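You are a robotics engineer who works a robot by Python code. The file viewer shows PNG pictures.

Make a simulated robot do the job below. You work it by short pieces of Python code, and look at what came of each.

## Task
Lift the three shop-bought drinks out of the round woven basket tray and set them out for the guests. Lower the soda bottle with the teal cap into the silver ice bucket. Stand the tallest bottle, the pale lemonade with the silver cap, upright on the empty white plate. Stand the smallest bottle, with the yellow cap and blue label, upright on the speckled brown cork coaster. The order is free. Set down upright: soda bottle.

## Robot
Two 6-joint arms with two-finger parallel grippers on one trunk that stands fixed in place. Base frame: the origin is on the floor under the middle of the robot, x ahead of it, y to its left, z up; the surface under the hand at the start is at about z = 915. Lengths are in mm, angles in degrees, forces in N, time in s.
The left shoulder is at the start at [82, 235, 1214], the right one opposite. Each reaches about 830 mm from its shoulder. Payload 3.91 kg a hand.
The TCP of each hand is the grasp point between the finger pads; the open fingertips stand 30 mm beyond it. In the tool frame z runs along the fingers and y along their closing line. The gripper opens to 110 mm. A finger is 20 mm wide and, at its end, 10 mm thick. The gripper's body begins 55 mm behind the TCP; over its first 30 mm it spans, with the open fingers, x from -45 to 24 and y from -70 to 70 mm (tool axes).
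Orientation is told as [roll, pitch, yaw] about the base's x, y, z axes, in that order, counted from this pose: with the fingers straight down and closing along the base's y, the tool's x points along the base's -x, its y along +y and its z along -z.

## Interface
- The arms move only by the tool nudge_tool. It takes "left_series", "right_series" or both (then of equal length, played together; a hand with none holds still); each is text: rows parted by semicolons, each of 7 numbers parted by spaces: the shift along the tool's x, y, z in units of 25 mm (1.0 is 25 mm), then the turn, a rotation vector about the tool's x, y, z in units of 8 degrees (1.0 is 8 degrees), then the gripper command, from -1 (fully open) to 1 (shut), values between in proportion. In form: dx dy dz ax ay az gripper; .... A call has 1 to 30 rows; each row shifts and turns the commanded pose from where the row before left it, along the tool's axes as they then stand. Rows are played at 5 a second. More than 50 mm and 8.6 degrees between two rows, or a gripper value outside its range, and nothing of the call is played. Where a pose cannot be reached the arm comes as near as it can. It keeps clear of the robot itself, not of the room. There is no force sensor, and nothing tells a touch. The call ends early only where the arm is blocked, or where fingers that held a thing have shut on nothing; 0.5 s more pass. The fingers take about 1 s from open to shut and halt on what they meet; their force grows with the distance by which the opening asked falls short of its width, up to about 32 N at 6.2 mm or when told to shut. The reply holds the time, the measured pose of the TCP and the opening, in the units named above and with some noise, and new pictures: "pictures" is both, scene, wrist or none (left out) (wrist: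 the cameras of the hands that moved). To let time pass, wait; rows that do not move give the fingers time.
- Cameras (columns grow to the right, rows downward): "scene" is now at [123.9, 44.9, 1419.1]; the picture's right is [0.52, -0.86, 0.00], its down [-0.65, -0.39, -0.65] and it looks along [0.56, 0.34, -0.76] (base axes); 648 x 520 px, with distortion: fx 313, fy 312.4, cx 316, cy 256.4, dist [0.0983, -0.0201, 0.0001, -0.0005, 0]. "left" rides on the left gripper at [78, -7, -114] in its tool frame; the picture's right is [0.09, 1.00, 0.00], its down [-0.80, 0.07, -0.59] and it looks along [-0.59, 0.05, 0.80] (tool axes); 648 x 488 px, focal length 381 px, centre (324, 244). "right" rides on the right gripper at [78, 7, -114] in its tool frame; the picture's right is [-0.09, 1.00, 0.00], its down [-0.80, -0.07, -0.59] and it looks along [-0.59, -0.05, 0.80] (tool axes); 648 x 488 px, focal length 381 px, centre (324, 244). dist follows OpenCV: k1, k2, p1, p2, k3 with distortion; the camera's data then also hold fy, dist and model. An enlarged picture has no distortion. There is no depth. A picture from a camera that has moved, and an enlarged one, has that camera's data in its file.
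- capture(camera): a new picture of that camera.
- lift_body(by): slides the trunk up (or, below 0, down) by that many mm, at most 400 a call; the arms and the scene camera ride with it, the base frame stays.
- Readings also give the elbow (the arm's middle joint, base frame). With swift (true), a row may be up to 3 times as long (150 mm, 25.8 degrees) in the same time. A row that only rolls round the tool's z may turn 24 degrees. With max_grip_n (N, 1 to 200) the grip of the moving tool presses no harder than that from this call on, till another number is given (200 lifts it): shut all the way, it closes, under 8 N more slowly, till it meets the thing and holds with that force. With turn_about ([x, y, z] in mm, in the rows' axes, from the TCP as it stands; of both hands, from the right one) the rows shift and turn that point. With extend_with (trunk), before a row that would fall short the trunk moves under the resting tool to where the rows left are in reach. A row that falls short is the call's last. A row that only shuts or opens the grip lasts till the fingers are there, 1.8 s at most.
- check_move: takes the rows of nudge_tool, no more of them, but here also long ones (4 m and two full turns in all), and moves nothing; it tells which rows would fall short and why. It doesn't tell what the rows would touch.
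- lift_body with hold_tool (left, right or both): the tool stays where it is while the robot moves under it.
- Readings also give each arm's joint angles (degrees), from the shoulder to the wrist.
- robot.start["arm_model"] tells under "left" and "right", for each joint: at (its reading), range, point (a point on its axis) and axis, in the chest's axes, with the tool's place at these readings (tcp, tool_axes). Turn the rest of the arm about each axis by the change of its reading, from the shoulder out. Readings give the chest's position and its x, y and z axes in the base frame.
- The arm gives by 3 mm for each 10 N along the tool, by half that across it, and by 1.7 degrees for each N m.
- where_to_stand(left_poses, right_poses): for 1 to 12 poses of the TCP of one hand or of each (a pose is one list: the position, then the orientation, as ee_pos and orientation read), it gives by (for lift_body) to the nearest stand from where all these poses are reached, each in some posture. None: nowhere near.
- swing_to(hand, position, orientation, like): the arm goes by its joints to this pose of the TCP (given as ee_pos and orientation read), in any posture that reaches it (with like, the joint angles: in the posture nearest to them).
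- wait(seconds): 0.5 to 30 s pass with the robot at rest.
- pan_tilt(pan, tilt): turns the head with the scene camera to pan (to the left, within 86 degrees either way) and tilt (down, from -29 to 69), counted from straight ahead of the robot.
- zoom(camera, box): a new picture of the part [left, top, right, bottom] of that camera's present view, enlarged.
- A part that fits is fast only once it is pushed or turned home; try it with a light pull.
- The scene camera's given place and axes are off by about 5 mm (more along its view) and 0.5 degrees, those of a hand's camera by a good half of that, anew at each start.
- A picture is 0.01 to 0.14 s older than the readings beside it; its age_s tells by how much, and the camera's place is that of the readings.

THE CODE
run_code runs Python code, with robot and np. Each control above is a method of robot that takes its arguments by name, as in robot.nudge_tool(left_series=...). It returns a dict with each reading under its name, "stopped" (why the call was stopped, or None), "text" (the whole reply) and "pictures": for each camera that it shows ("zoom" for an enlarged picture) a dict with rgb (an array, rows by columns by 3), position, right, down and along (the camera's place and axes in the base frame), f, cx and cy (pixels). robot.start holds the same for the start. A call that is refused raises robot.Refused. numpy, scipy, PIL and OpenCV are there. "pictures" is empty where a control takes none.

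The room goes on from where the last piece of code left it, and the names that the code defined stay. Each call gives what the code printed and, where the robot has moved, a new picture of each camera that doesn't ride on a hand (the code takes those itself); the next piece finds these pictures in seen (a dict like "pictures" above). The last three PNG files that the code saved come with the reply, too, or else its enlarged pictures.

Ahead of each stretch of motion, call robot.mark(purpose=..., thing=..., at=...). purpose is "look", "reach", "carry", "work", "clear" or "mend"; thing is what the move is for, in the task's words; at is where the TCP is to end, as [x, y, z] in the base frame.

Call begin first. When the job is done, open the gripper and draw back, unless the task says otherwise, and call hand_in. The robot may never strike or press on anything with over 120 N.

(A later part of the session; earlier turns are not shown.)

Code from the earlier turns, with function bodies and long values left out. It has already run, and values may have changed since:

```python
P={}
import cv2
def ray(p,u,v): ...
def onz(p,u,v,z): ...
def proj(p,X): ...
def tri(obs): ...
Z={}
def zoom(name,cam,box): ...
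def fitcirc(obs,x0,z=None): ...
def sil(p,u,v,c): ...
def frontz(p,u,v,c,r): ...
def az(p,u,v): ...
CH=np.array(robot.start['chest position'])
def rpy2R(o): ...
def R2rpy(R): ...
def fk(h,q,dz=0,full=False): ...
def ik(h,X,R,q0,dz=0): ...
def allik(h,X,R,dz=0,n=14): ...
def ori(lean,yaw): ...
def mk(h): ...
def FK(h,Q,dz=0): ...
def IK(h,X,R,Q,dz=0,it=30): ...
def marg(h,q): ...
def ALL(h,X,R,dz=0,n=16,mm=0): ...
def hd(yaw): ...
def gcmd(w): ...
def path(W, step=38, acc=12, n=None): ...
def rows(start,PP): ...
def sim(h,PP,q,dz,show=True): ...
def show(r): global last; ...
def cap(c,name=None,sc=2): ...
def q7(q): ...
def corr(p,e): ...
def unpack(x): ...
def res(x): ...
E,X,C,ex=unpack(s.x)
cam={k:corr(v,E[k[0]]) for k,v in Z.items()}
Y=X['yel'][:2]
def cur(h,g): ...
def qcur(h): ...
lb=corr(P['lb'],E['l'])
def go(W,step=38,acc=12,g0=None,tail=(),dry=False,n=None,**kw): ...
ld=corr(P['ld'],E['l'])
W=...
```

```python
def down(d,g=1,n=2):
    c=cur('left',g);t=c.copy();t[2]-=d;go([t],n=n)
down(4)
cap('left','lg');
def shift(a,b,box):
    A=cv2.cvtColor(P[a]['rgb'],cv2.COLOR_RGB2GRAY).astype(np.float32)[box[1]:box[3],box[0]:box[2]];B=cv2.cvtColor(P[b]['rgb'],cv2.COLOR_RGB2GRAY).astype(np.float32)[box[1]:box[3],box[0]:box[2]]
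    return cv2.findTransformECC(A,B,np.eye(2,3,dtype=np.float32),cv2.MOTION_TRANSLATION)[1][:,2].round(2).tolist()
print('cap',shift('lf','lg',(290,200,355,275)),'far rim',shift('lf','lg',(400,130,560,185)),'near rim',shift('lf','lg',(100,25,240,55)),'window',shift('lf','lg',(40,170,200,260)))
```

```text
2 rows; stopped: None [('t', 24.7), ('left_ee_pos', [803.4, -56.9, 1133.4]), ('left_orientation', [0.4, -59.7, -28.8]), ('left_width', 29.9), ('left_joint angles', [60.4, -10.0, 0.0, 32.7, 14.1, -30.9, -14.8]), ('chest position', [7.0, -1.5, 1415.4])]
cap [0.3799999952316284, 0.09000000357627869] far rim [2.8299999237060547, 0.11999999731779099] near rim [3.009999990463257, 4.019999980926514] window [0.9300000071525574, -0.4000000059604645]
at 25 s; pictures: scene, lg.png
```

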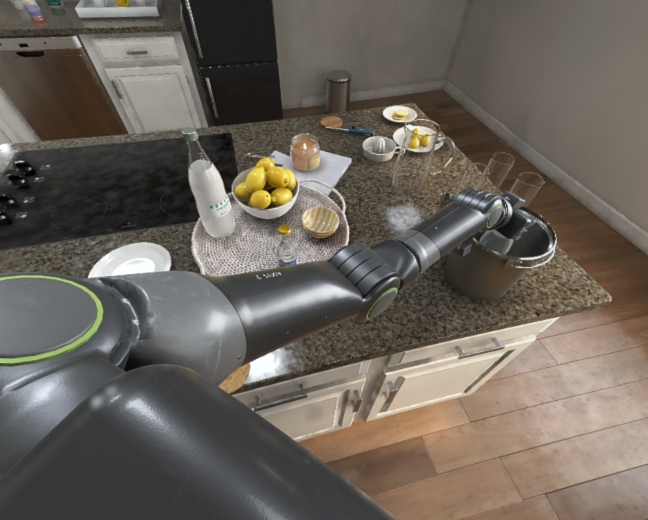

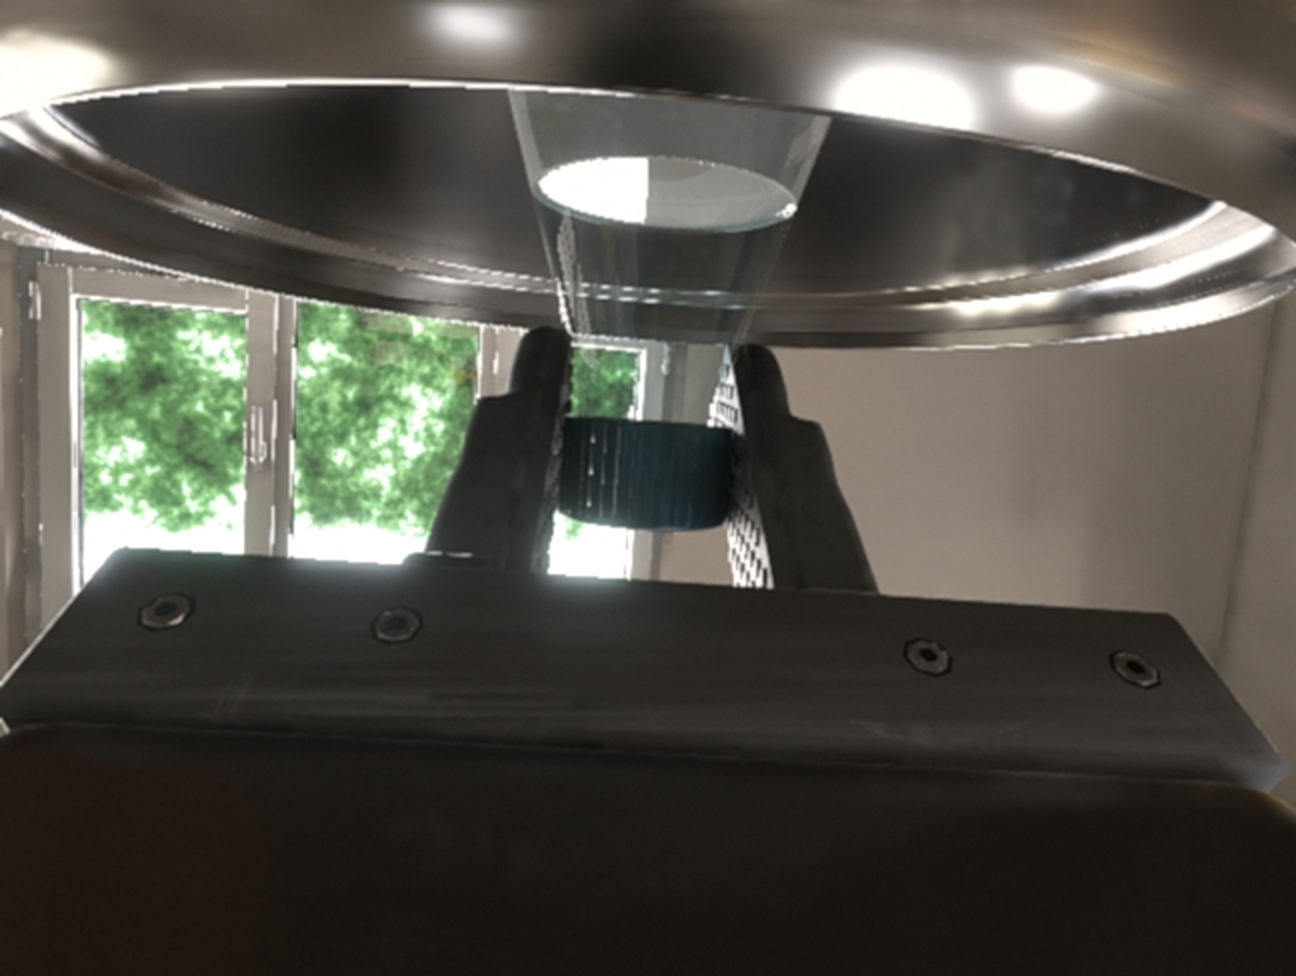

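```python
robot.mark(purpose='clear',thing='soda bottle with the teal cap',at=[733,-18,1180])
g70=gcmd(70)
r=robot.nudge_tool(left_series='0 0 0 0 0 0 %.3f'%g70);last=r;print(r['left_ee_pos'],r['left_width'],r['stopped'])
cap('left','lh')
Yg=np.array([547,384.3,1069.]);yw=-15
preY=Yg-72*hd(yw)+[0,0,35]
W1=[[760,-33,1160,0,-60,-28.5,g70],[715,-2,1182,0,-60,-27,g70]]
go(W1+[[600,140,1185,0,-60,-22,g70],[490,330,1150,0,-60,-16,g70],[*preY,0,-60,yw,g70],[*Yg,0,-60,yw,g70]],44,14,dry=True)
```

```text
[805.0, -57.2, 1128.2] 69.9 None
[ 798.9  -54.3 1133.1    0.3  -59.8  -28.8] [ 61.3 -10.   30.3  14.8 -29.6 -15.1] e0.0 dq2 m13 elb [ 384.4  127.4 1256.1]
[ 782.5  -45.9 1145.5    0.1  -59.9  -28.7] [ 54.9 -10.5  44.6  11.5 -38.1 -13.9] e0.0 dq14 m12 elb [ 365.6  132.3 1224.6]
[ 755.2  -30.1 1162.9    0.   -60.   -28.4] [ 48.1 -11.3  60.6   9.  -47.9 -13.7] e0.0 dq16 m12 elb [ 341.1  136.  1193.1]
[ 722.3   -8.  1180.7    0.   -60.   -27.3] [ 41.9 -12.1  75.4   6.7 -57.1 -13.6] e0.0 dq15 m11 elb [ 315.7  137.7 1167.4]
[ 690.5   21.6 1183.2    0.   -60.   -26. ] [ 35.8 -12.   86.8   6.4 -63.1 -14.7] e0.0 dq11 m11 elb [ 289.8  144.5 1144.2]
[ 661.9   54.5 1184.1    0.   -60.   -24.9] [ 30.7 -10.5  96.2   7.6 -67.8 -15.4] e0.0 dq9 m13 elb [ 268.1  157.9 1125.8]
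[ 635.5   89.2 1184.7    0.   -60.   -23.7] [ 26.3  -7.5 104.1   9.9 -71.6 -15. ] e0.0 dq8 m15 elb [ 249.6  178.7 1110.7]
[ 610.4  124.8 1185.     0.   -60.   -22.5] [ 22.4  -3.2 110.9  13.3 -74.4 -13.4] e0.0 dq7 m20 elb [ 232.4  207.8 1098.3]
[ 585.6  160.7 1184.4    0.   -60.   -21.3] [ 18.6   2.6 116.8  17.3 -75.9 -10.5] e0.0 dq6 m26 elb [ 213.8  245.2 1089.4]
[ 560.6  196.2 1181.1    0.   -60.   -20. ] [ 14.3   9.6 121.6  21.8 -75.3  -6.6] e0.0 dq7 m22 elb [ 189.9  289.7 1085.3]
[ 536.6  232.1 1175.2    0.   -60.   -18.7] [  9.5  17.8 125.1  26.6 -72.1  -2. ] e0.0 dq8 m19 elb [ 160.1  340.5 1089.4]
[ 514.7  268.9 1167.1    0.   -60.   -17.5] [  4.   27.1 126.8  31.2 -66.    2.8] e0.0 dq9 m17 elb [ 125.2  394.6 1105.4]
[ 497.   307.4 1156.8    0.   -60.   -16.5] [ -1.7  36.9 126.4  35.4 -57.1   7. ] e0.0 dq10 m18 elb [  89.8  445.8 1134.3]
[ 486.3  347.4 1143.5    0.   -60.   -15.7] [ -6.9  45.6 123.2  39.9 -46.8   8.8] e0.0 dq10 m21 elb [  61.5  485.6 1169.6]
[ 480.   385.4 1123.3    0.   -60.   -15.2] [-11.1  50.9 117.8  45.5 -37.2   5.7] e0.0 dq10 m26 elb [  42.2  506.5 1195.3]
[ 487.5  402.2 1091.5    0.   -60.   -15. ] [-10.7  47.8 110.8  50.7 -33.9  -4.2] e0.0 dq10 m33 elb [  42.3  494.2 1180.9]
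[ 519.9  395.4 1077.4    0.   -60.   -15. ] [ -4.8  41.9 105.1  50.9 -37.1 -10.1] e0.0 dq6 m39 elb [  72.7  469.6 1153.8]
[ 539.8  387.8 1071.1    0.   -60.   -15. ] [ -1.3  38.6 102.   49.9 -38.8 -12.4] e0.0 dq3 m42 elb [  92.3  454.  1140.8]
[ 547.   384.3 1069.     0.   -60.   -15. ] [ -0.1  37.4 100.9  49.3 -39.4 -13.1] e0.0 dq1 m43 elb [  99.5  448.  1136.5]
19 every row is in reach
at 26 s; pictures: scene, lh.png
```

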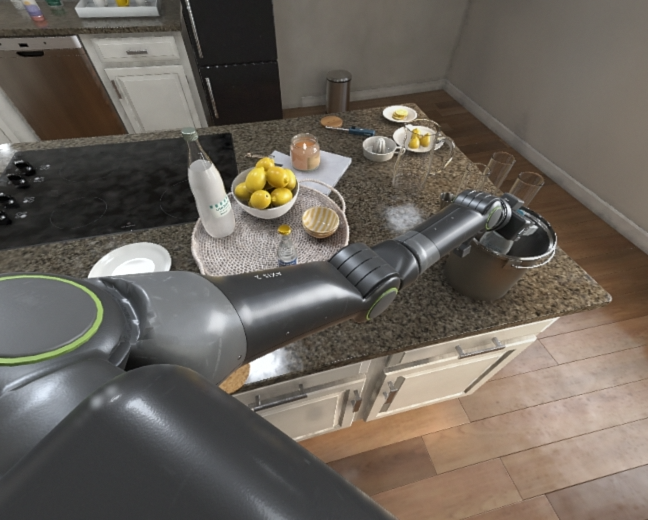

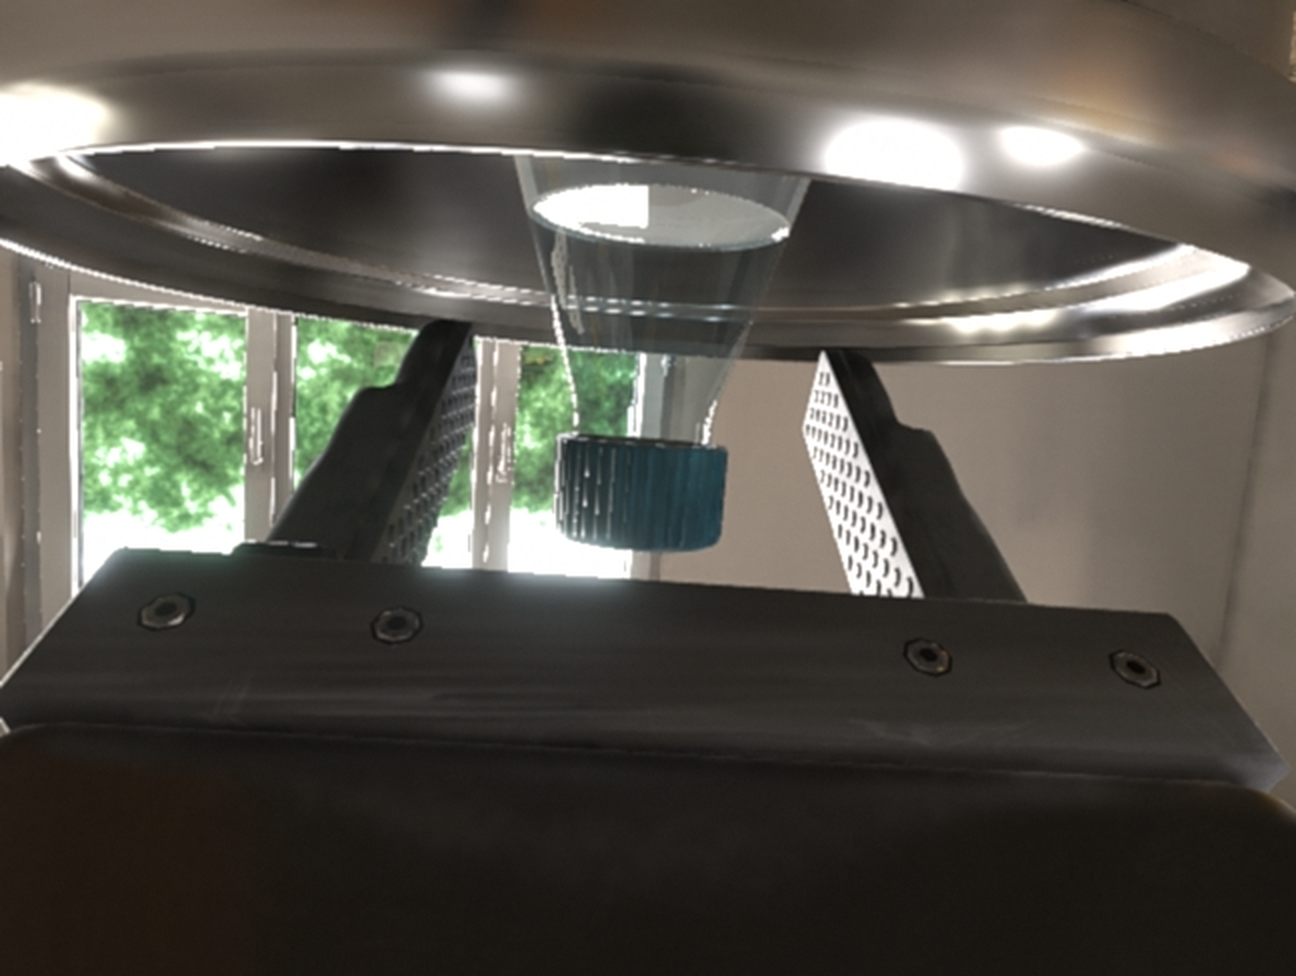

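```python
L0=corr(P['left'],E['l']);S0=corr(P['scene'],E['s'])
tr=fitcirc([(L0,[(u/2,v/2) for u,v in[(368,480),(385,330),(440,255),(600,180),(690,168),(900,245),(960,320),(983,390)]]),(S0,[(u/2,v/2) for u,v in[(338,370),(540,485),(620,460),(690,410),(713,350),(690,300),(620,262)]])],[590,480,200,960]);print('tray rim',tr)
print('handle',[ (z,np.linalg.norm(onz(L0,350,72,z)[:2]-tr[0][:2]).round(),np.linalg.norm(onz(S0,660/2,250/2,z)[:2]-tr[0][:2]).round()) for z in(970,985,1000,1015)])
W1=[[760,-33,1158,0,-60,-28.5,g70],[722,-10,1180,0,-60,-27,g70]]
go(W1,36,12)
cap('left','li')
robot.mark(purpose='reach',thing='smallest bottle, with the yellow cap and blue label',at=[547,384,1069])
go([[610,140,1188,0,-60,-22,g70],[500,330,1155,0,-60,-16,g70],[*preY,0,-60,yw,g70]],45,15)
cap('left','lj');
```

```text
tray rim (array([639.9, 503.8, 230.8, 944.4]), np.float64(9.444972061711297))
handle [(970, np.float64(249.0), np.float64(255.0)), (985, np.float64(253.0), np.float64(233.0)), (1000, np.float64(256.0), np.float64(212.0)), (1015, np.float64(259.0), np.float64(193.0))]
6 rows; stopped: None [('t', 27.6), ('left_ee_pos', [718.6, -8.6, 1181.0]), ('left_orientation', [0.1, -59.9, -27.2]), ('left_width', 69.9), ('left_joint angles', [40.5, -12.8, 0.0, 78.5, 5.8, -58.8, -13.7]), ('chest position', [6.5, -3.1, 1414.4])]
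14 rows; stopped: None [('t', 31.6), ('left_ee_pos', [478.4, 403.1, 1100.5]), ('left_orientation', [-0.2, -60.3, -14.9]), ('left_width', 69.9), ('left_joint angles', [-13.2, 51.3, 0.0, 113.7, 50.3, -31.8, -0.3]), ('chest position', [5.1, 1.0, 1414.4])]
at 32 s; pictures: scene, li.png, lj.png
```

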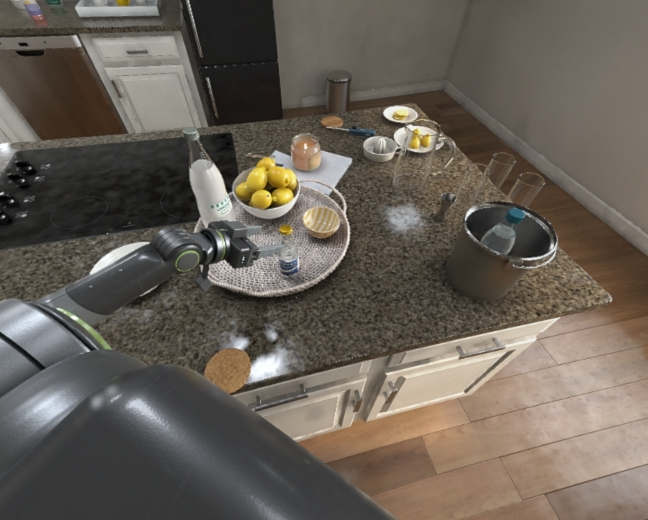

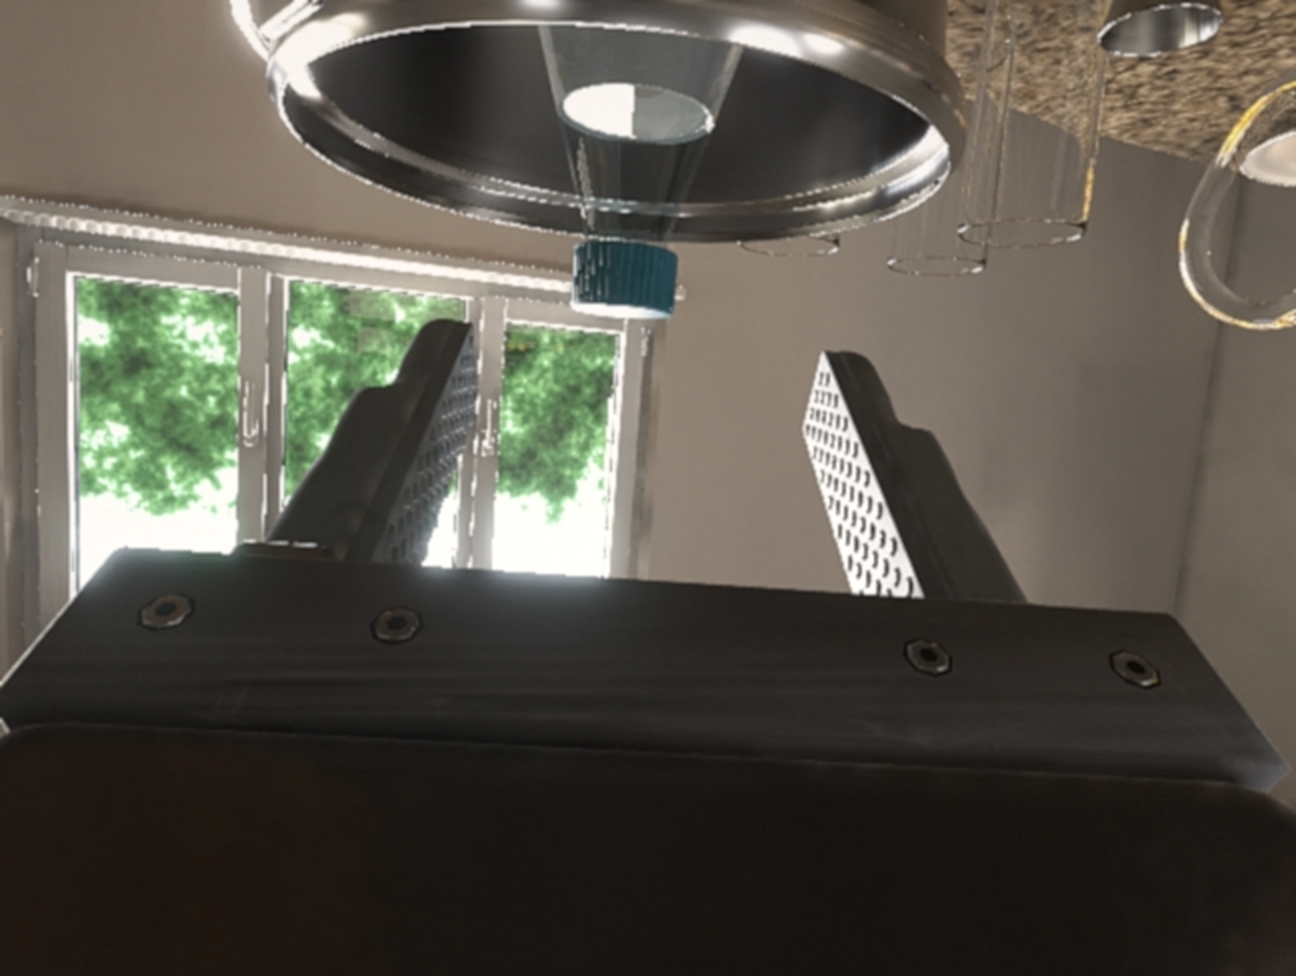

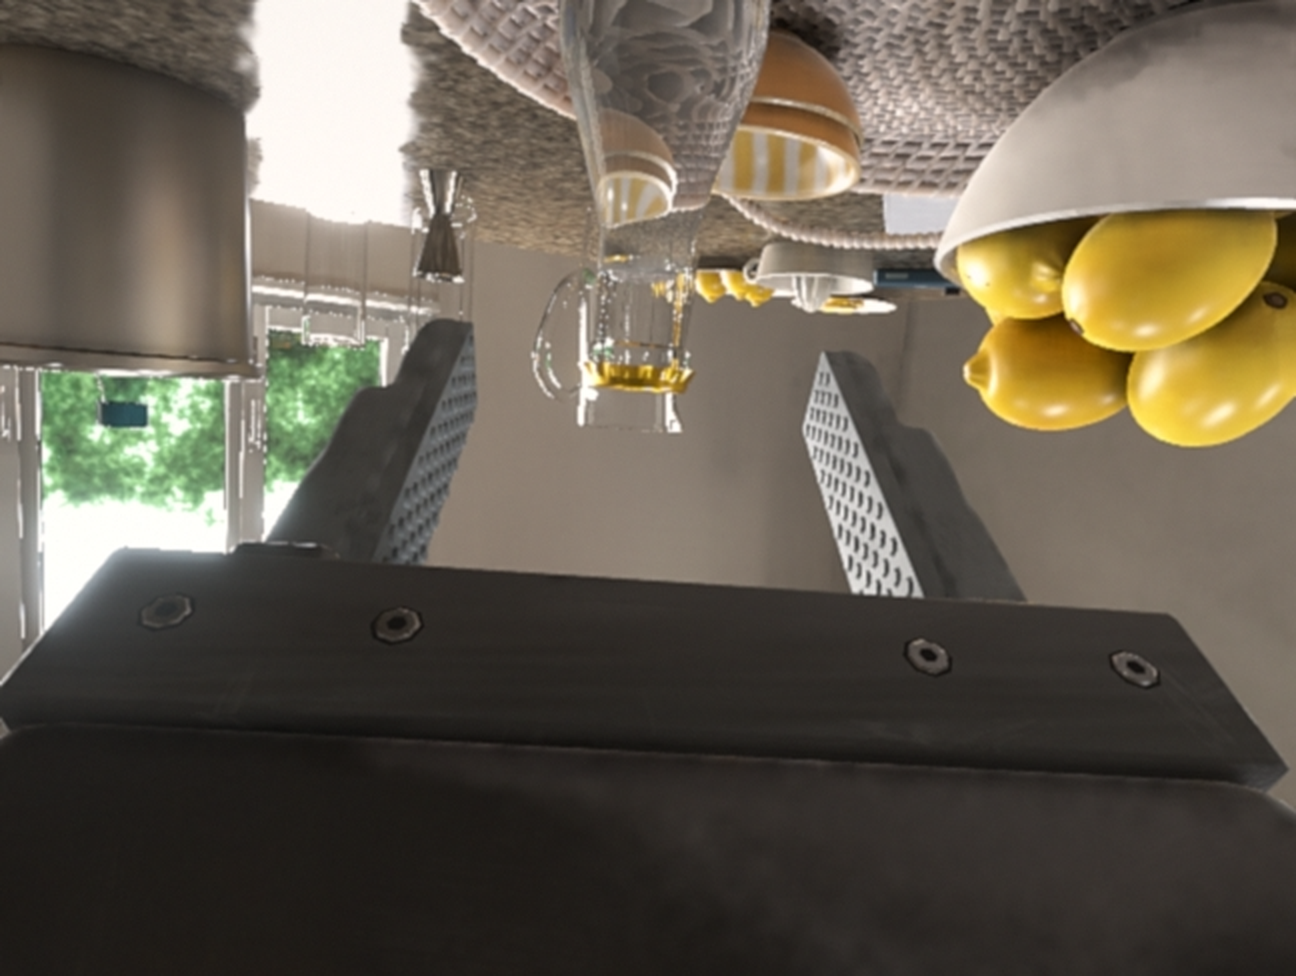

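```python
lj=corr(P['lj'],E['l'])
print([sil(lj,u/2,v/2,Y) for u,v in[(580,365),(694,372),(590,387),(682,393),(585,325),(688,330),(587,290),(692,295),(587,250),(697,250),(587,200),(708,205),(573,110),(745,115),(561,20),(770,25)]])
zoom('l6','left',[250,90,390,210]);
```

```text
[array([  13.9, 1083.4]), array([ -16.8, 1082.8]), array([  10.8, 1089. ]), array([ -14.1, 1088.6]), array([  13.3, 1072.8]), array([ -14.2, 1071.9]), array([  13.4, 1063.7]), array([ -14.5, 1062.7]), array([  14.1, 1053.5]), array([ -14.8, 1051.1]), array([  15. , 1040.9]), array([ -16.7, 1039.5]), array([  20.1, 1019.3]), array([ -24.2, 1016.9]), array([ 24.5, 998.4]), array([-28.4, 995.3])]
l6 (488, 648, 3) {'position': array([ 344.5,  432.5, 1090.5]), 'right': array([ 0.2,  1. , -0.1]), 'down': array([-0.1,  0.1,  1. ]), 'along': array([ 1. , -0.2,  0.1]), 'f': 1550.6, 'cx': 340.3, 'cy': 626.3, 'age_s': 0.024}
at 32 s; pictures: l6.png
```

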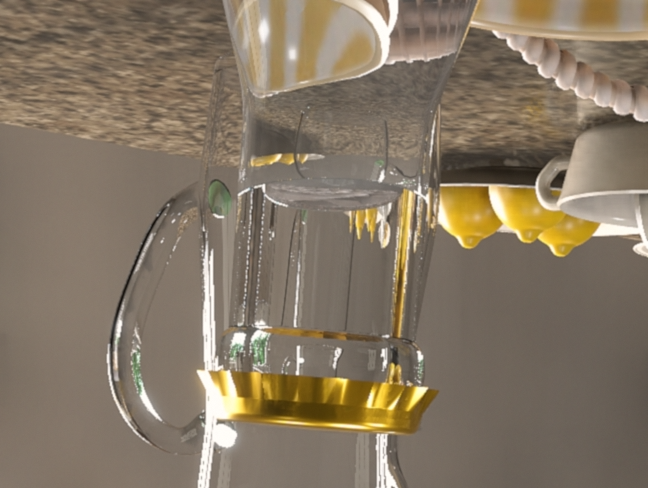

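```python
Yg=np.array([547.3,385.5,1061.])
go([[*(Yg-30*hd(yw)+[0,0,14]),0,-60,yw,gcmd(60)],[*Yg,0,-60,yw,gcmd(44)]],20,7,g0=g70)
cap('left','lk');zoom('s12','scene',[220,190,330,300]);
lk=corr(P['lk'],E['l']);print(2*proj(lk,[[*Yg[:2],1089],[*Yg[:2],1061],last['left_ee_pos']]))
```

```text
7 rows; stopped: None [('t', 33.6), ('left_ee_pos', [547.5, 385.0, 1061.9]), ('left_orientation', [-0.2, -60.0, -14.5]), ('left_width', 42.9), ('left_joint angles', [-0.8, 37.3, 0.0, 100.6, 49.8, -38.4, -13.8]), ('chest position', [5.4, 0.8, 1414.4])]
s12 (520, 648, 3) {'position': array([ 124.3,   42.1, 1619.3]), 'right': array([ 0.5, -0.9, -0. ]), 'down': array([-0.7, -0.4, -0.7]), 'along': array([ 0.6,  0.3, -0.8]), 'f': 1480.9, 'cx': 515.7, 'cy': 313.4, 'age_s': 0.049}
[[624.8 612.9]
 [636.6 461. ]
 [633.7 465.7]]
at 34 s; pictures: scene, lk.png, s12.png
```

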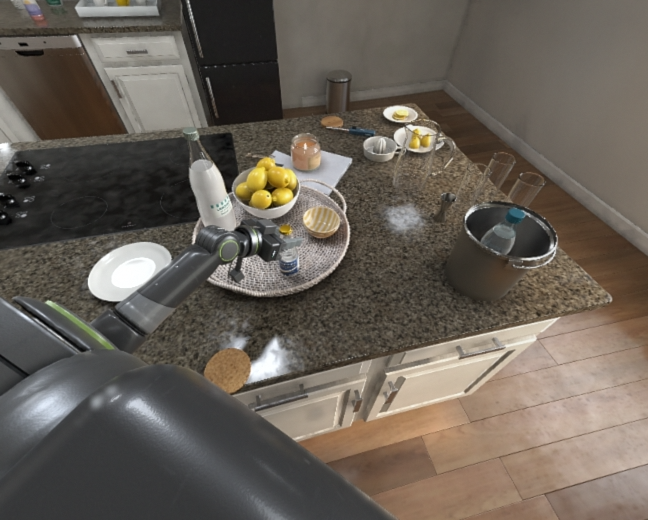

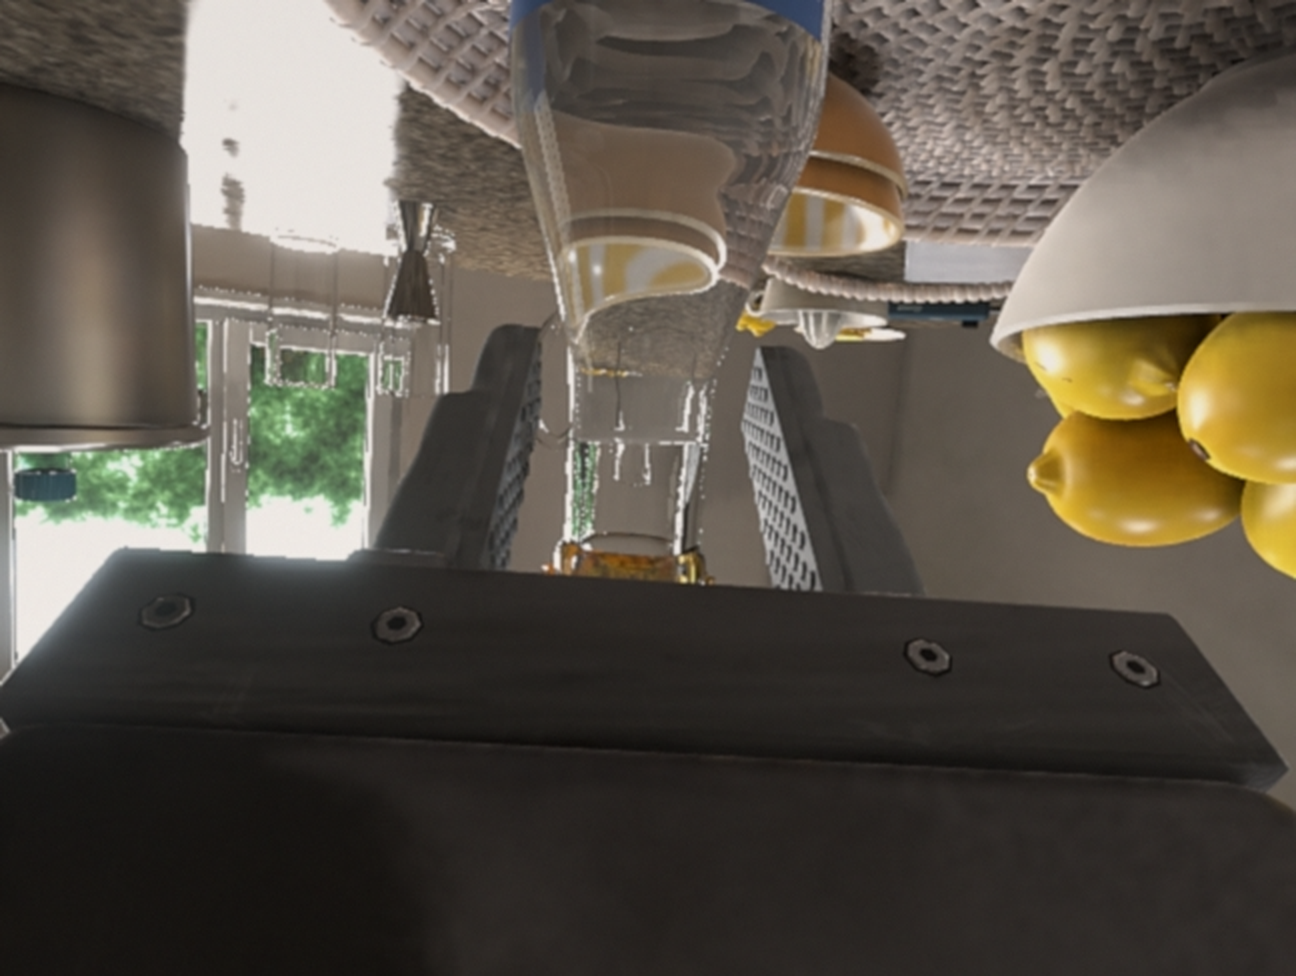

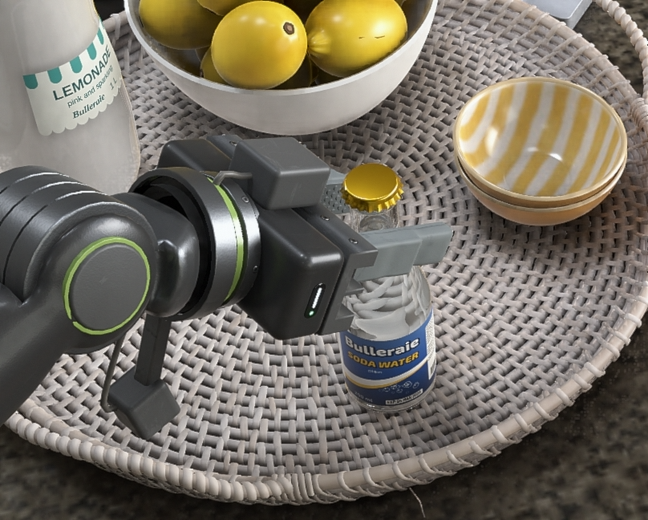

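```python
r=robot.nudge_tool(left_series='0 0 0 0 0 0 1');last=r;print(r['left_ee_pos'],r['left_orientation'],r['left_width'],r['stopped'])
G_yel=cur('left',1);cap('left','ll')
Co=np.array([252.4,346.])
WY=[[546,385.5,1112,0,-60,-16,1],[510,378,1150,0,-60,-27,1],[400,358,1146,0,-60,-55,1],[310,349,1118,0,-60,-76,1],[*Co,1088,0,-60,-85,1]]
go(WY,36,9,dry=True)
```

```text
[548.6, 385.7, 1061.5] [0.1, -60.0, -14.7] 25.1 None
[ 548.6  385.7 1066.8    0.1  -60.   -14.7] [  0.1  37.1 100.2  49.1 -39.1 -13.3] e0.0 dq1 m44 elb [ 100.5  446.6 1135.8]
[ 548.3  385.7 1081.     0.1  -60.   -14.9] [  0.3  38.7 102.2  48.8 -40.4 -10.8] e0.0 dq2 m42 elb [ 101.8  454.2 1141.9]
[ 546.8  385.6 1104.     0.   -60.   -15.6] [  0.7  41.6 105.1  49.5 -42.2  -7.6] e0.0 dq3 m39 elb [ 103.8  468.  1153.7]
[ 535.8  383.4 1132.8    0.   -60.   -19.3] [ -0.1  47.3 108.8  55.6 -42.9  -7.6] e0.0 dq6 m35 elb [  99.6  492.6 1177.5]
[ 515.4  379.1 1149.     0.   -60.   -25.5] [ -2.6  53.2 111.2  66.2 -41.  -13.5] e0.0 dq11 m33 elb [  86.5  515.8 1204.6]
[ 493.5  374.7 1149.9    0.   -60.   -31.6] [ -5.9  57.  112.   77.5 -38.9 -23.5] e0.0 dq11 m32 elb [  71.6  529.1 1223.7]
[ 470.1  370.  1149.4    0.   -60.   -37.7] [ -9.3  60.5 112.5  89.1 -37.8 -34.8] e0.0 dq12 m31 elb [  57.7  540.  1242.6]
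[ 445.8  365.3 1148.5    0.   -60.   -43.8] [-12.7  63.7 113.  100.4 -37.8 -46.5] e0.0 dq12 m31 elb [  45.5  548.9 1261.5]
[ 420.9  361.  1147.3    0.   -60.   -49.9] [-16.1  66.7 113.3 110.8 -39.1 -58. ] e0.0 dq11 m31 elb [  35.2  556.1 1279.9]
[ 395.8  357.5 1145.6    0.   -60.   -56. ] [-19.3  69.3 113.5 119.5 -41.4 -68.5] e0.0 dq11 m31 elb [  26.9  561.7 1297. ]
[ 371.4  354.5 1140.8    0.   -60.   -62.1] [-21.8  70.7 113.1 125.1 -45.4 -77.4] e0.0 dq9 m31 elb [  20.   564.  1306.8]
[ 346.4  352.  1132.4    0.   -60.   -68.3] [-23.9  70.7 112.5 127.8 -50.3 -84.4] e0.0 dq7 m31 elb [  12.8  563.5 1309.2]
[ 318.4  349.6 1121.3    0.   -60.   -74.4] [-26.1  70.1 112.  128.5 -55.6 -90.5] e0.0 dq6 m32 elb [   3.7  561.4 1308.5]
[ 289.6  347.7 1108.7    0.   -60.   -79.5] [-28.6  69.  111.7 127.9 -59.9 -95.6] e0.0 dq5 m32 elb [  -7.7  558.1 1306.6]
[ 269.3  346.7 1097.7    0.   -60.   -82.6] [-30.4  67.7 111.4 126.6 -62.7 -98.8] e0.0 dq3 m33 elb [ -17.2  554.1 1302.4]
[ 257.   346.2 1090.7    0.   -60.   -84.4] [ -31.4   66.7  111.2  125.6  -64.4 -100.6] e0.0 dq2 m33 elb [ -23.4  551.2 1299.4]
[ 252.4  346.  1088.     0.   -60.   -85. ] [ -31.8   66.3  111.1  125.2  -65.  -101.2] e0.0 dq1 m33 elb [ -25.7  550.1 1298.2]
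17 every row is in reach
at 34 s; pictures: scene, ll.png
```

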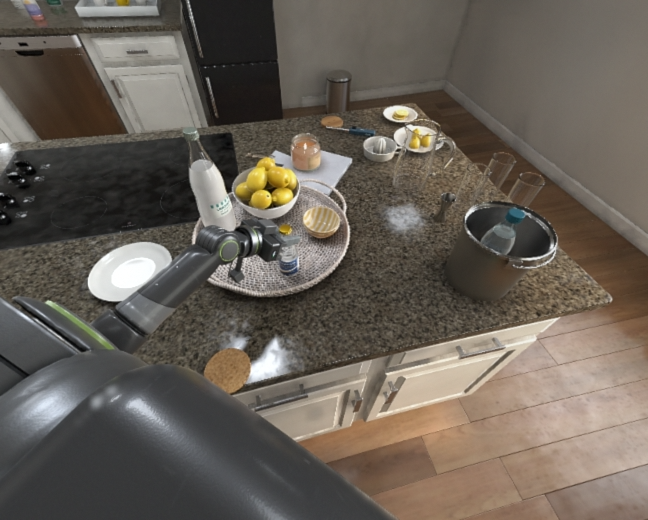

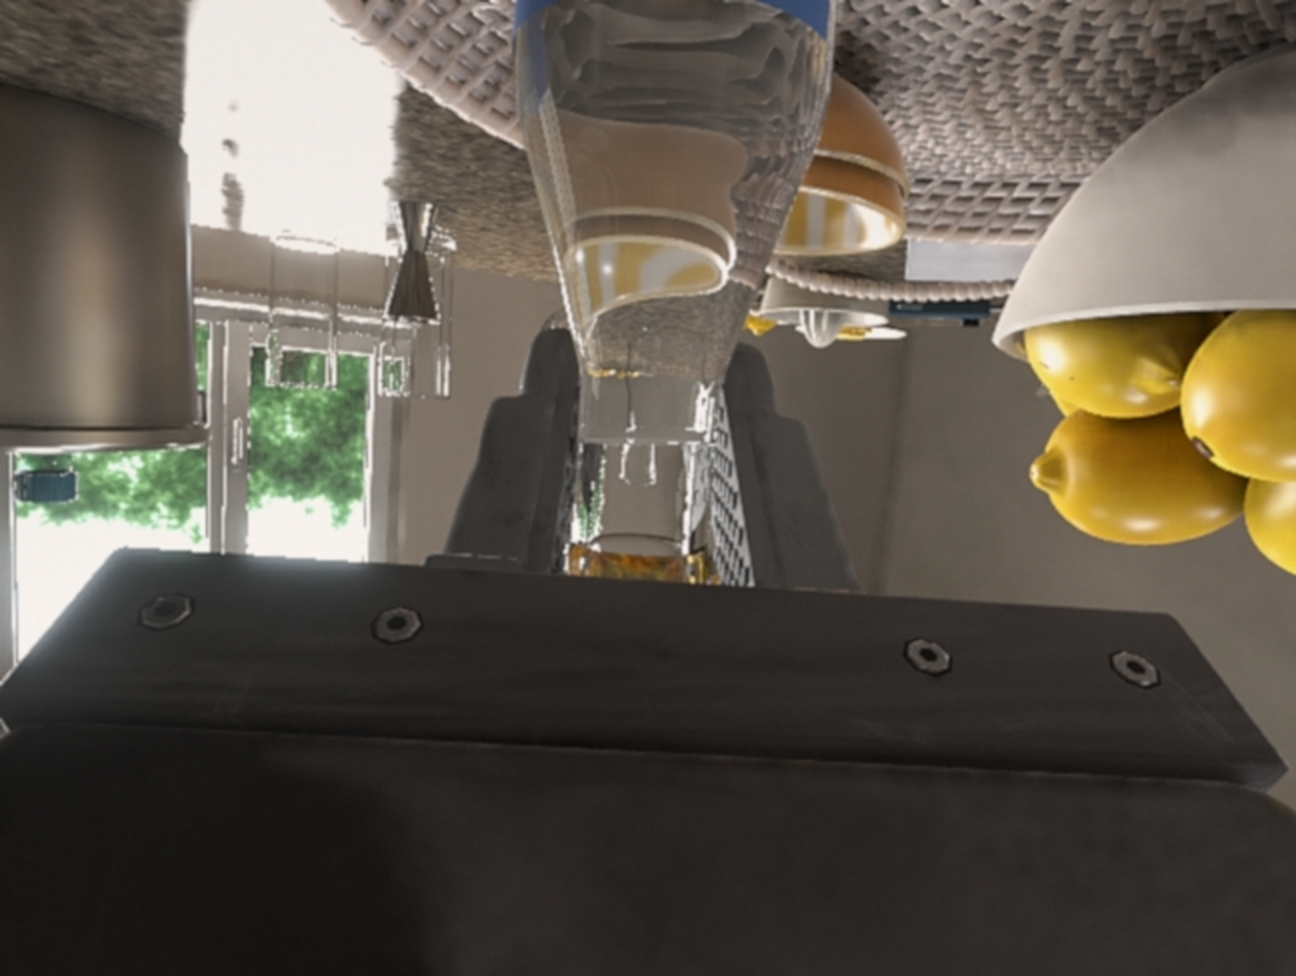

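```python
robot.mark(purpose='carry',thing='smallest bottle, with the yellow cap and blue label',at=[252,346,1060])
WY=[[546,385.5,1115,0,-60,-16,1],[510,378,1156,0,-60,-27,1],[400,356,1152,0,-60,-54,1],[310,348,1118,0,-60,-74,1],[*Co,1082,0,-60,-82,1]]
go(WY,36,9)
cap('left','lm');zoom('s13','scene',[150,310,280,430]);
```

```text
17 rows; stopped: None [('t', 38.0), ('left_ee_pos', [251.2, 348.3, 1082.6]), ('left_orientation', [0.1, -60.1, -82.6]), ('left_width', 25.1), ('left_joint angles', [-34.3, 66.9, 0.0, 111.3, 126.9, -61.8, -103.0]), ('chest position', [3.5, 2.6, 1414.4])]
s13 (520, 648, 3) {'position': array([ 122.9,   43. , 1619.4]), 'right': array([ 0.5, -0.9, -0. ]), 'down': array([-0.6, -0.4, -0.7]), 'along': array([ 0.6,  0.3, -0.8]), 'f': 1391.0, 'cx': 760.3, 'cy': -232.2, 'age_s': 0.02}
at 38 s; pictures: scene, lm.png, s13.png
```

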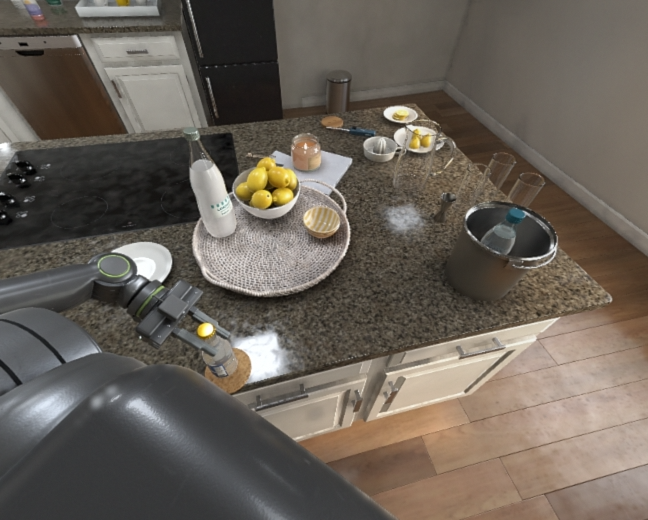

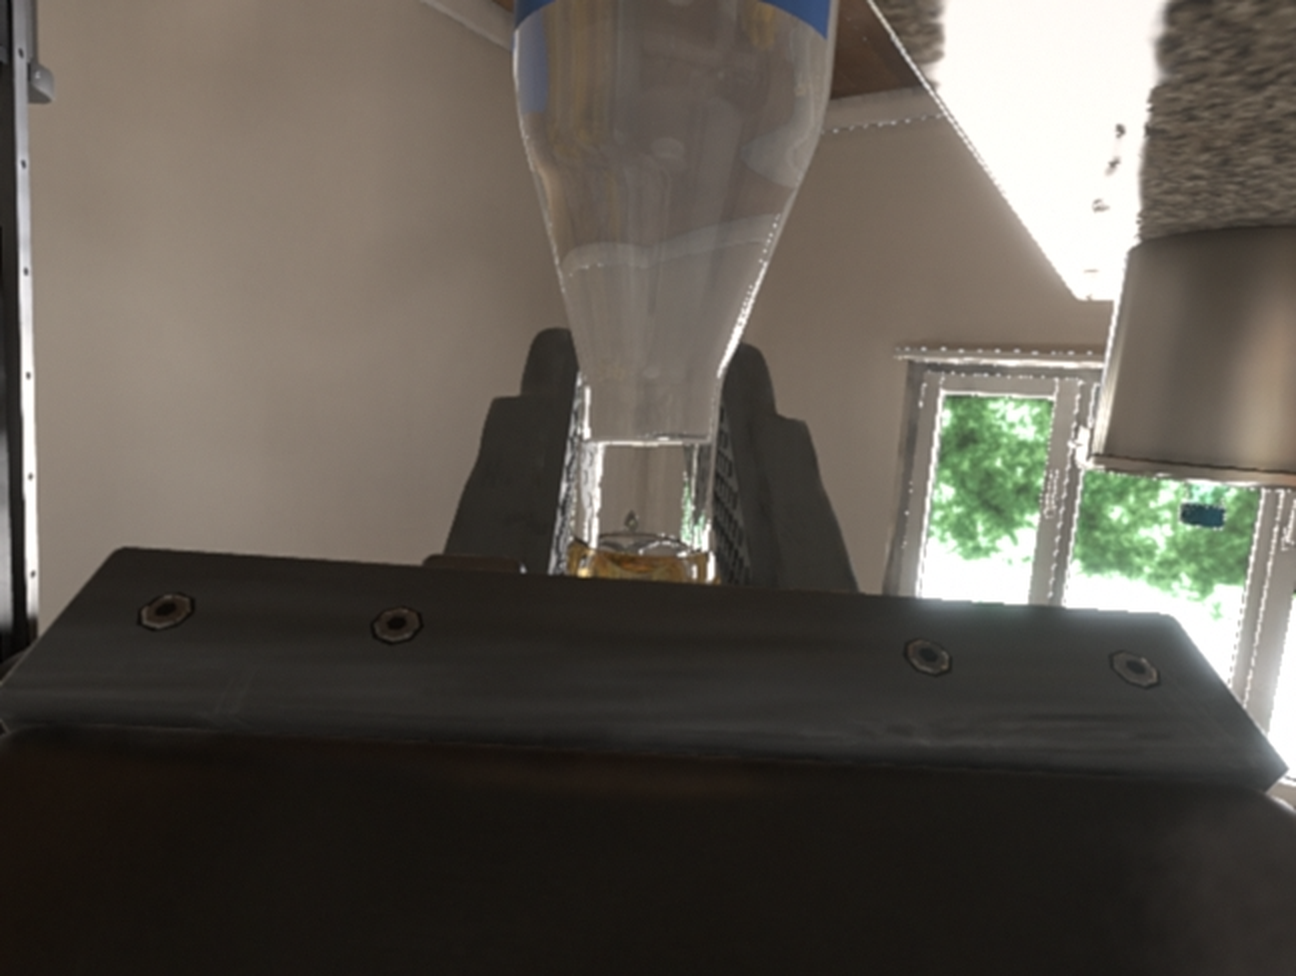

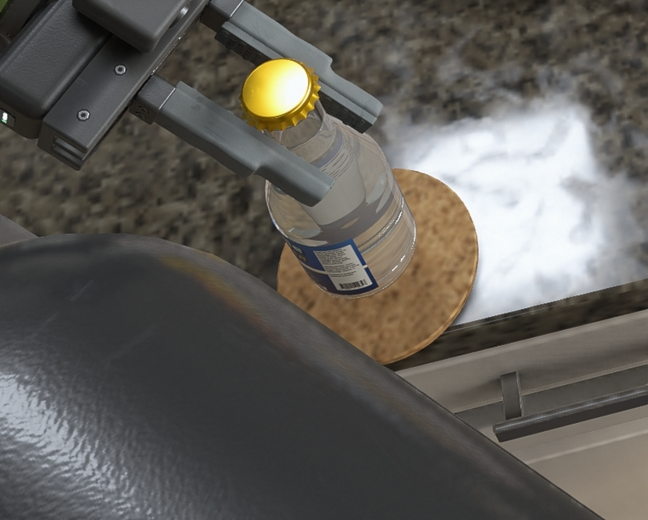

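```python
s13=corr(Z['s13'],E['s'])
print('cap',onz(s13,277,88,1110),'coaster',fitcirc([(s13,[(400,169),(440,181),(470,215),(476,255),(464,298),(435,337),(395,361),(278,275)])],[252,346,50],921))
print('base',fitcirc([(s13,[(416,240),(408,266),(390,285),(365,296),(340,297)])],[252,346,27],948))
go([[252.6,346.3,1068,0.1,-60,-82.5,1],[252.6,346.3,1059.5,0.1,-60,-82.5,1]],7,3)
cap('left','ln');zoom('s14','scene',[180,320,270,410]);
```

```text
cap [ 250.2  345.7 1110. ] coaster (array([252. , 345.6,  49.7]), np.float64(0.740416369880947))
base (array([250.2, 346.6,  26.1]), np.float64(0.2902657305540757))
6 rows; stopped: None [('t', 39.5), ('left_ee_pos', [253.8, 347.1, 1059.5]), ('left_orientation', [-0.4, -59.8, -81.9]), ('left_width', 25.1), ('left_joint angles', [-31.6, 60.9, 0.0, 108.5, 120.8, -65.7, -101.0]), ('chest position', [3.8, 2.6, 1414.4])]
s14 (520, 648, 3) {'position': array([ 123.3,   43. , 1619.4]), 'right': array([ 0.5, -0.9, -0. ]), 'down': array([-0.6, -0.4, -0.7]), 'along': array([ 0.6,  0.3, -0.8]), 'f': 1849.8, 'cx': 850.0, 'cy': -368.7, 'age_s': 0.044}
at 40 s; pictures: scene, ln.png, s14.png
```

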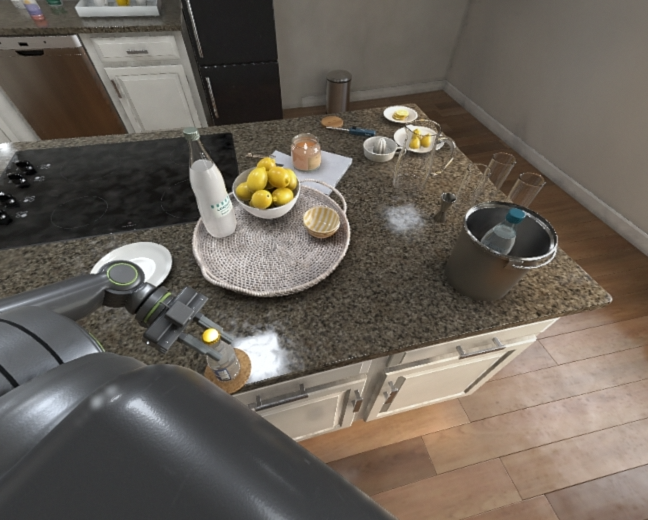

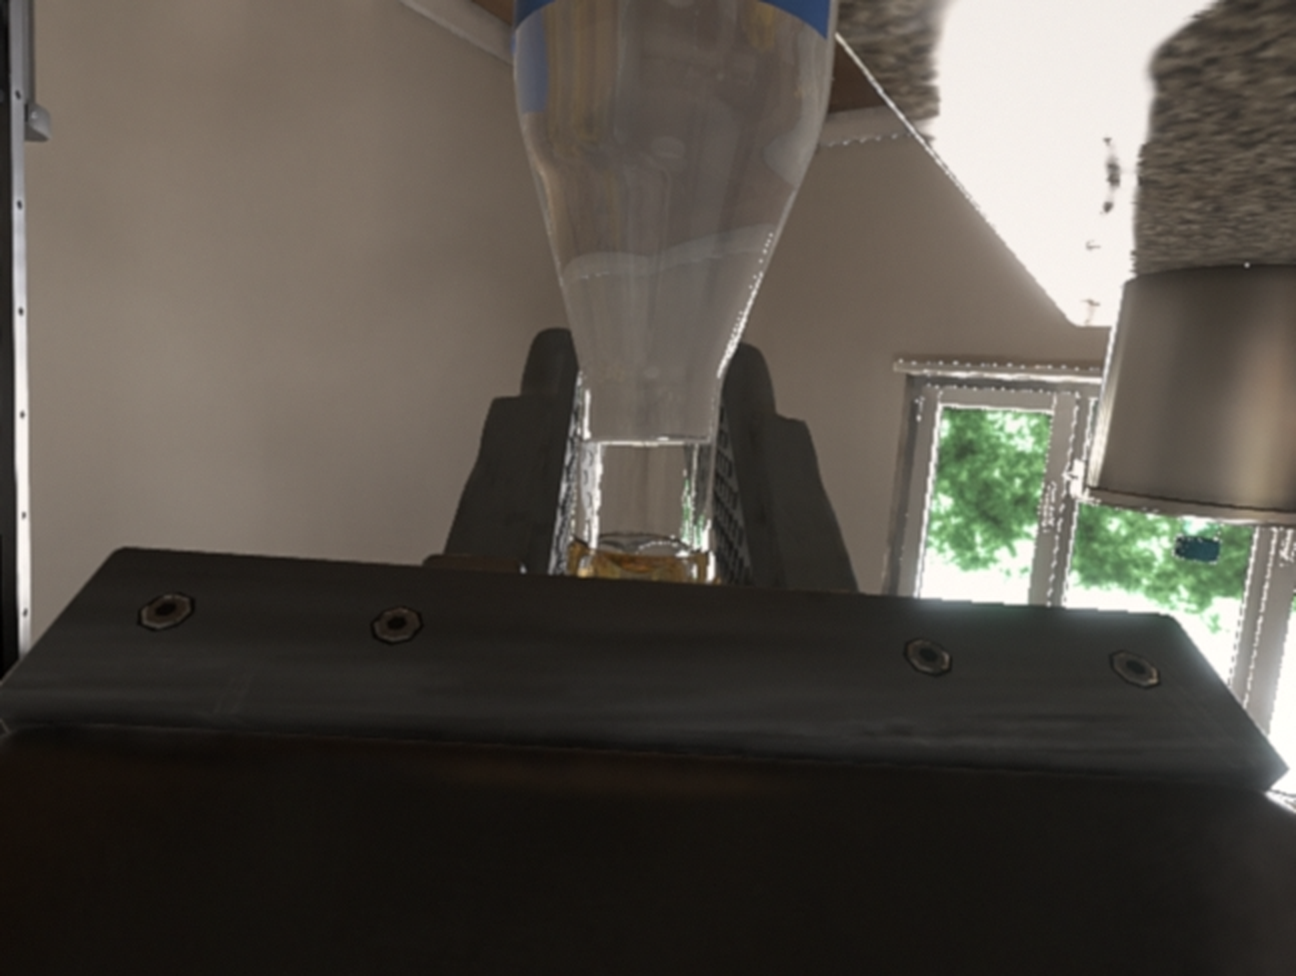

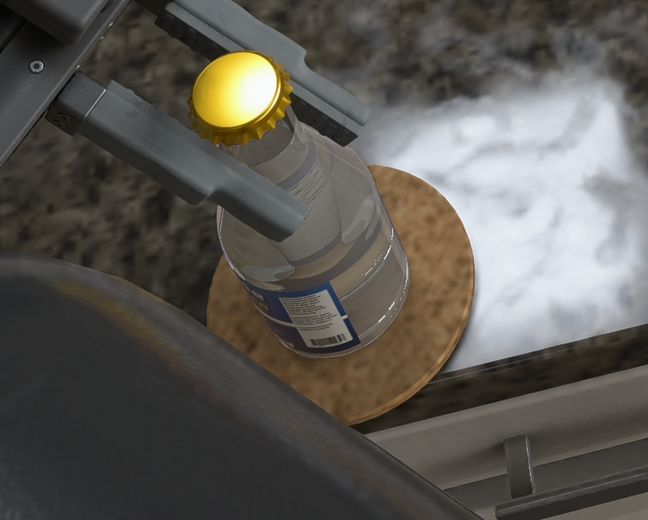

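```python
down(2,n=1)
robot.mark(purpose='clear',thing='smallest bottle, with the yellow cap and blue label',at=[246,420,1085])
r=robot.nudge_tool(left_series='0 0 0 0 0 0 %.3f'%g70);last=r;print(r['left_ee_pos'],r['left_width'],r['stopped'])
cap('left','lo')
L=np.array([574.7,653.3])
print('la')
for uv in [(869,570),(951,575),(861,395),(1010,400),(846,290),(1058,290),(848,230),(1072,200),(857,150),(1088,120),(855,60),(1105,50),(860,0),(1112,0)]:print(uv,sil(cam['la'],uv[0]/2,uv[1]/2,L))
print('lb')
for uv in [(930,495),(1134,518),(912,410),(1190,400),(909,350),(1211,330),(914,280),(1222,240),(922,200),(1240,160),(922,120),(1265,70),(930,10),(1283,5)]:print(uv,sil(lb,uv[0]/2,uv[1]/2,L))
zoom('s15','scene',[155,118,275,248]);
```

```text
1 rows; stopped: None [('t', 40.0), ('left_ee_pos', [252.3, 345.8, 1057.7]), ('left_orientation', [-0.6, -60.0, -81.9]), ('left_width', 25.1), ('left_joint angles', [-31.3, 60.3, 0.0, 108.3, 120.3, -66.1, -100.8]), ('chest position', [3.7, 2.5, 1414.5])]
[252.8, 346.3, 1057.6] 70.4 None
la
(869, 570) [  19.5 1228.7]
(951, 575) [ -13.8 1225.9]
(861, 395) [  30.9 1153.2]
(1010, 400) [ -27.6 1151.1]
(846, 290) [  41.7 1109.5]
(1058, 290) [ -39.5 1107.5]
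(848, 230) [  43.5 1084.7]
(1072, 200) [ -40.1 1073.6]
(857, 150) [  43.2 1052.2]
(1088, 120) [ -41.8 1044.3]
(855, 60) [  47.8 1016.7]
(1105, 50) [ -44.3 1019.6]
(860, 0) [ 48.3 993.4]
(1112, 0) [ -44.3 1002.1]
lb
(930, 495) [  29.1 1153.4]
(1134, 518) [ -28.8 1153.3]
(912, 410) [  37.7 1126. ]
(1190, 400) [ -38.  1117.8]
(909, 350) [  40.7 1106.7]
(1211, 330) [ -40.3 1098.2]
(914, 280) [  41.6 1084.3]
(1222, 240) [ -39.7 1073.7]
(922, 200) [  41.8 1059.2]
(1240, 160) [ -40.9 1052.7]
(922, 120) [  44.5 1034.8]
(1265, 70) [ -43.3 1030. ]
(930, 10) [  45.7 1002. ]
(1283, 5) [ -44.9 1014.2]
s15 (520, 648, 3) {'position': array([ 122.9,   42.6, 1619.4]), 'right': array([ 0.5, -0.9, -0. ]), 'down': array([-0.6, -0.4, -0.7]), 'along': array([ 0.6,  0.3, -0.8]), 'f': 1273.1, 'cx': 725.3, 'cy': 553.2, 'age_s': 0.018}
at 41 s; pictures: scene, lo.png, s15.png
```

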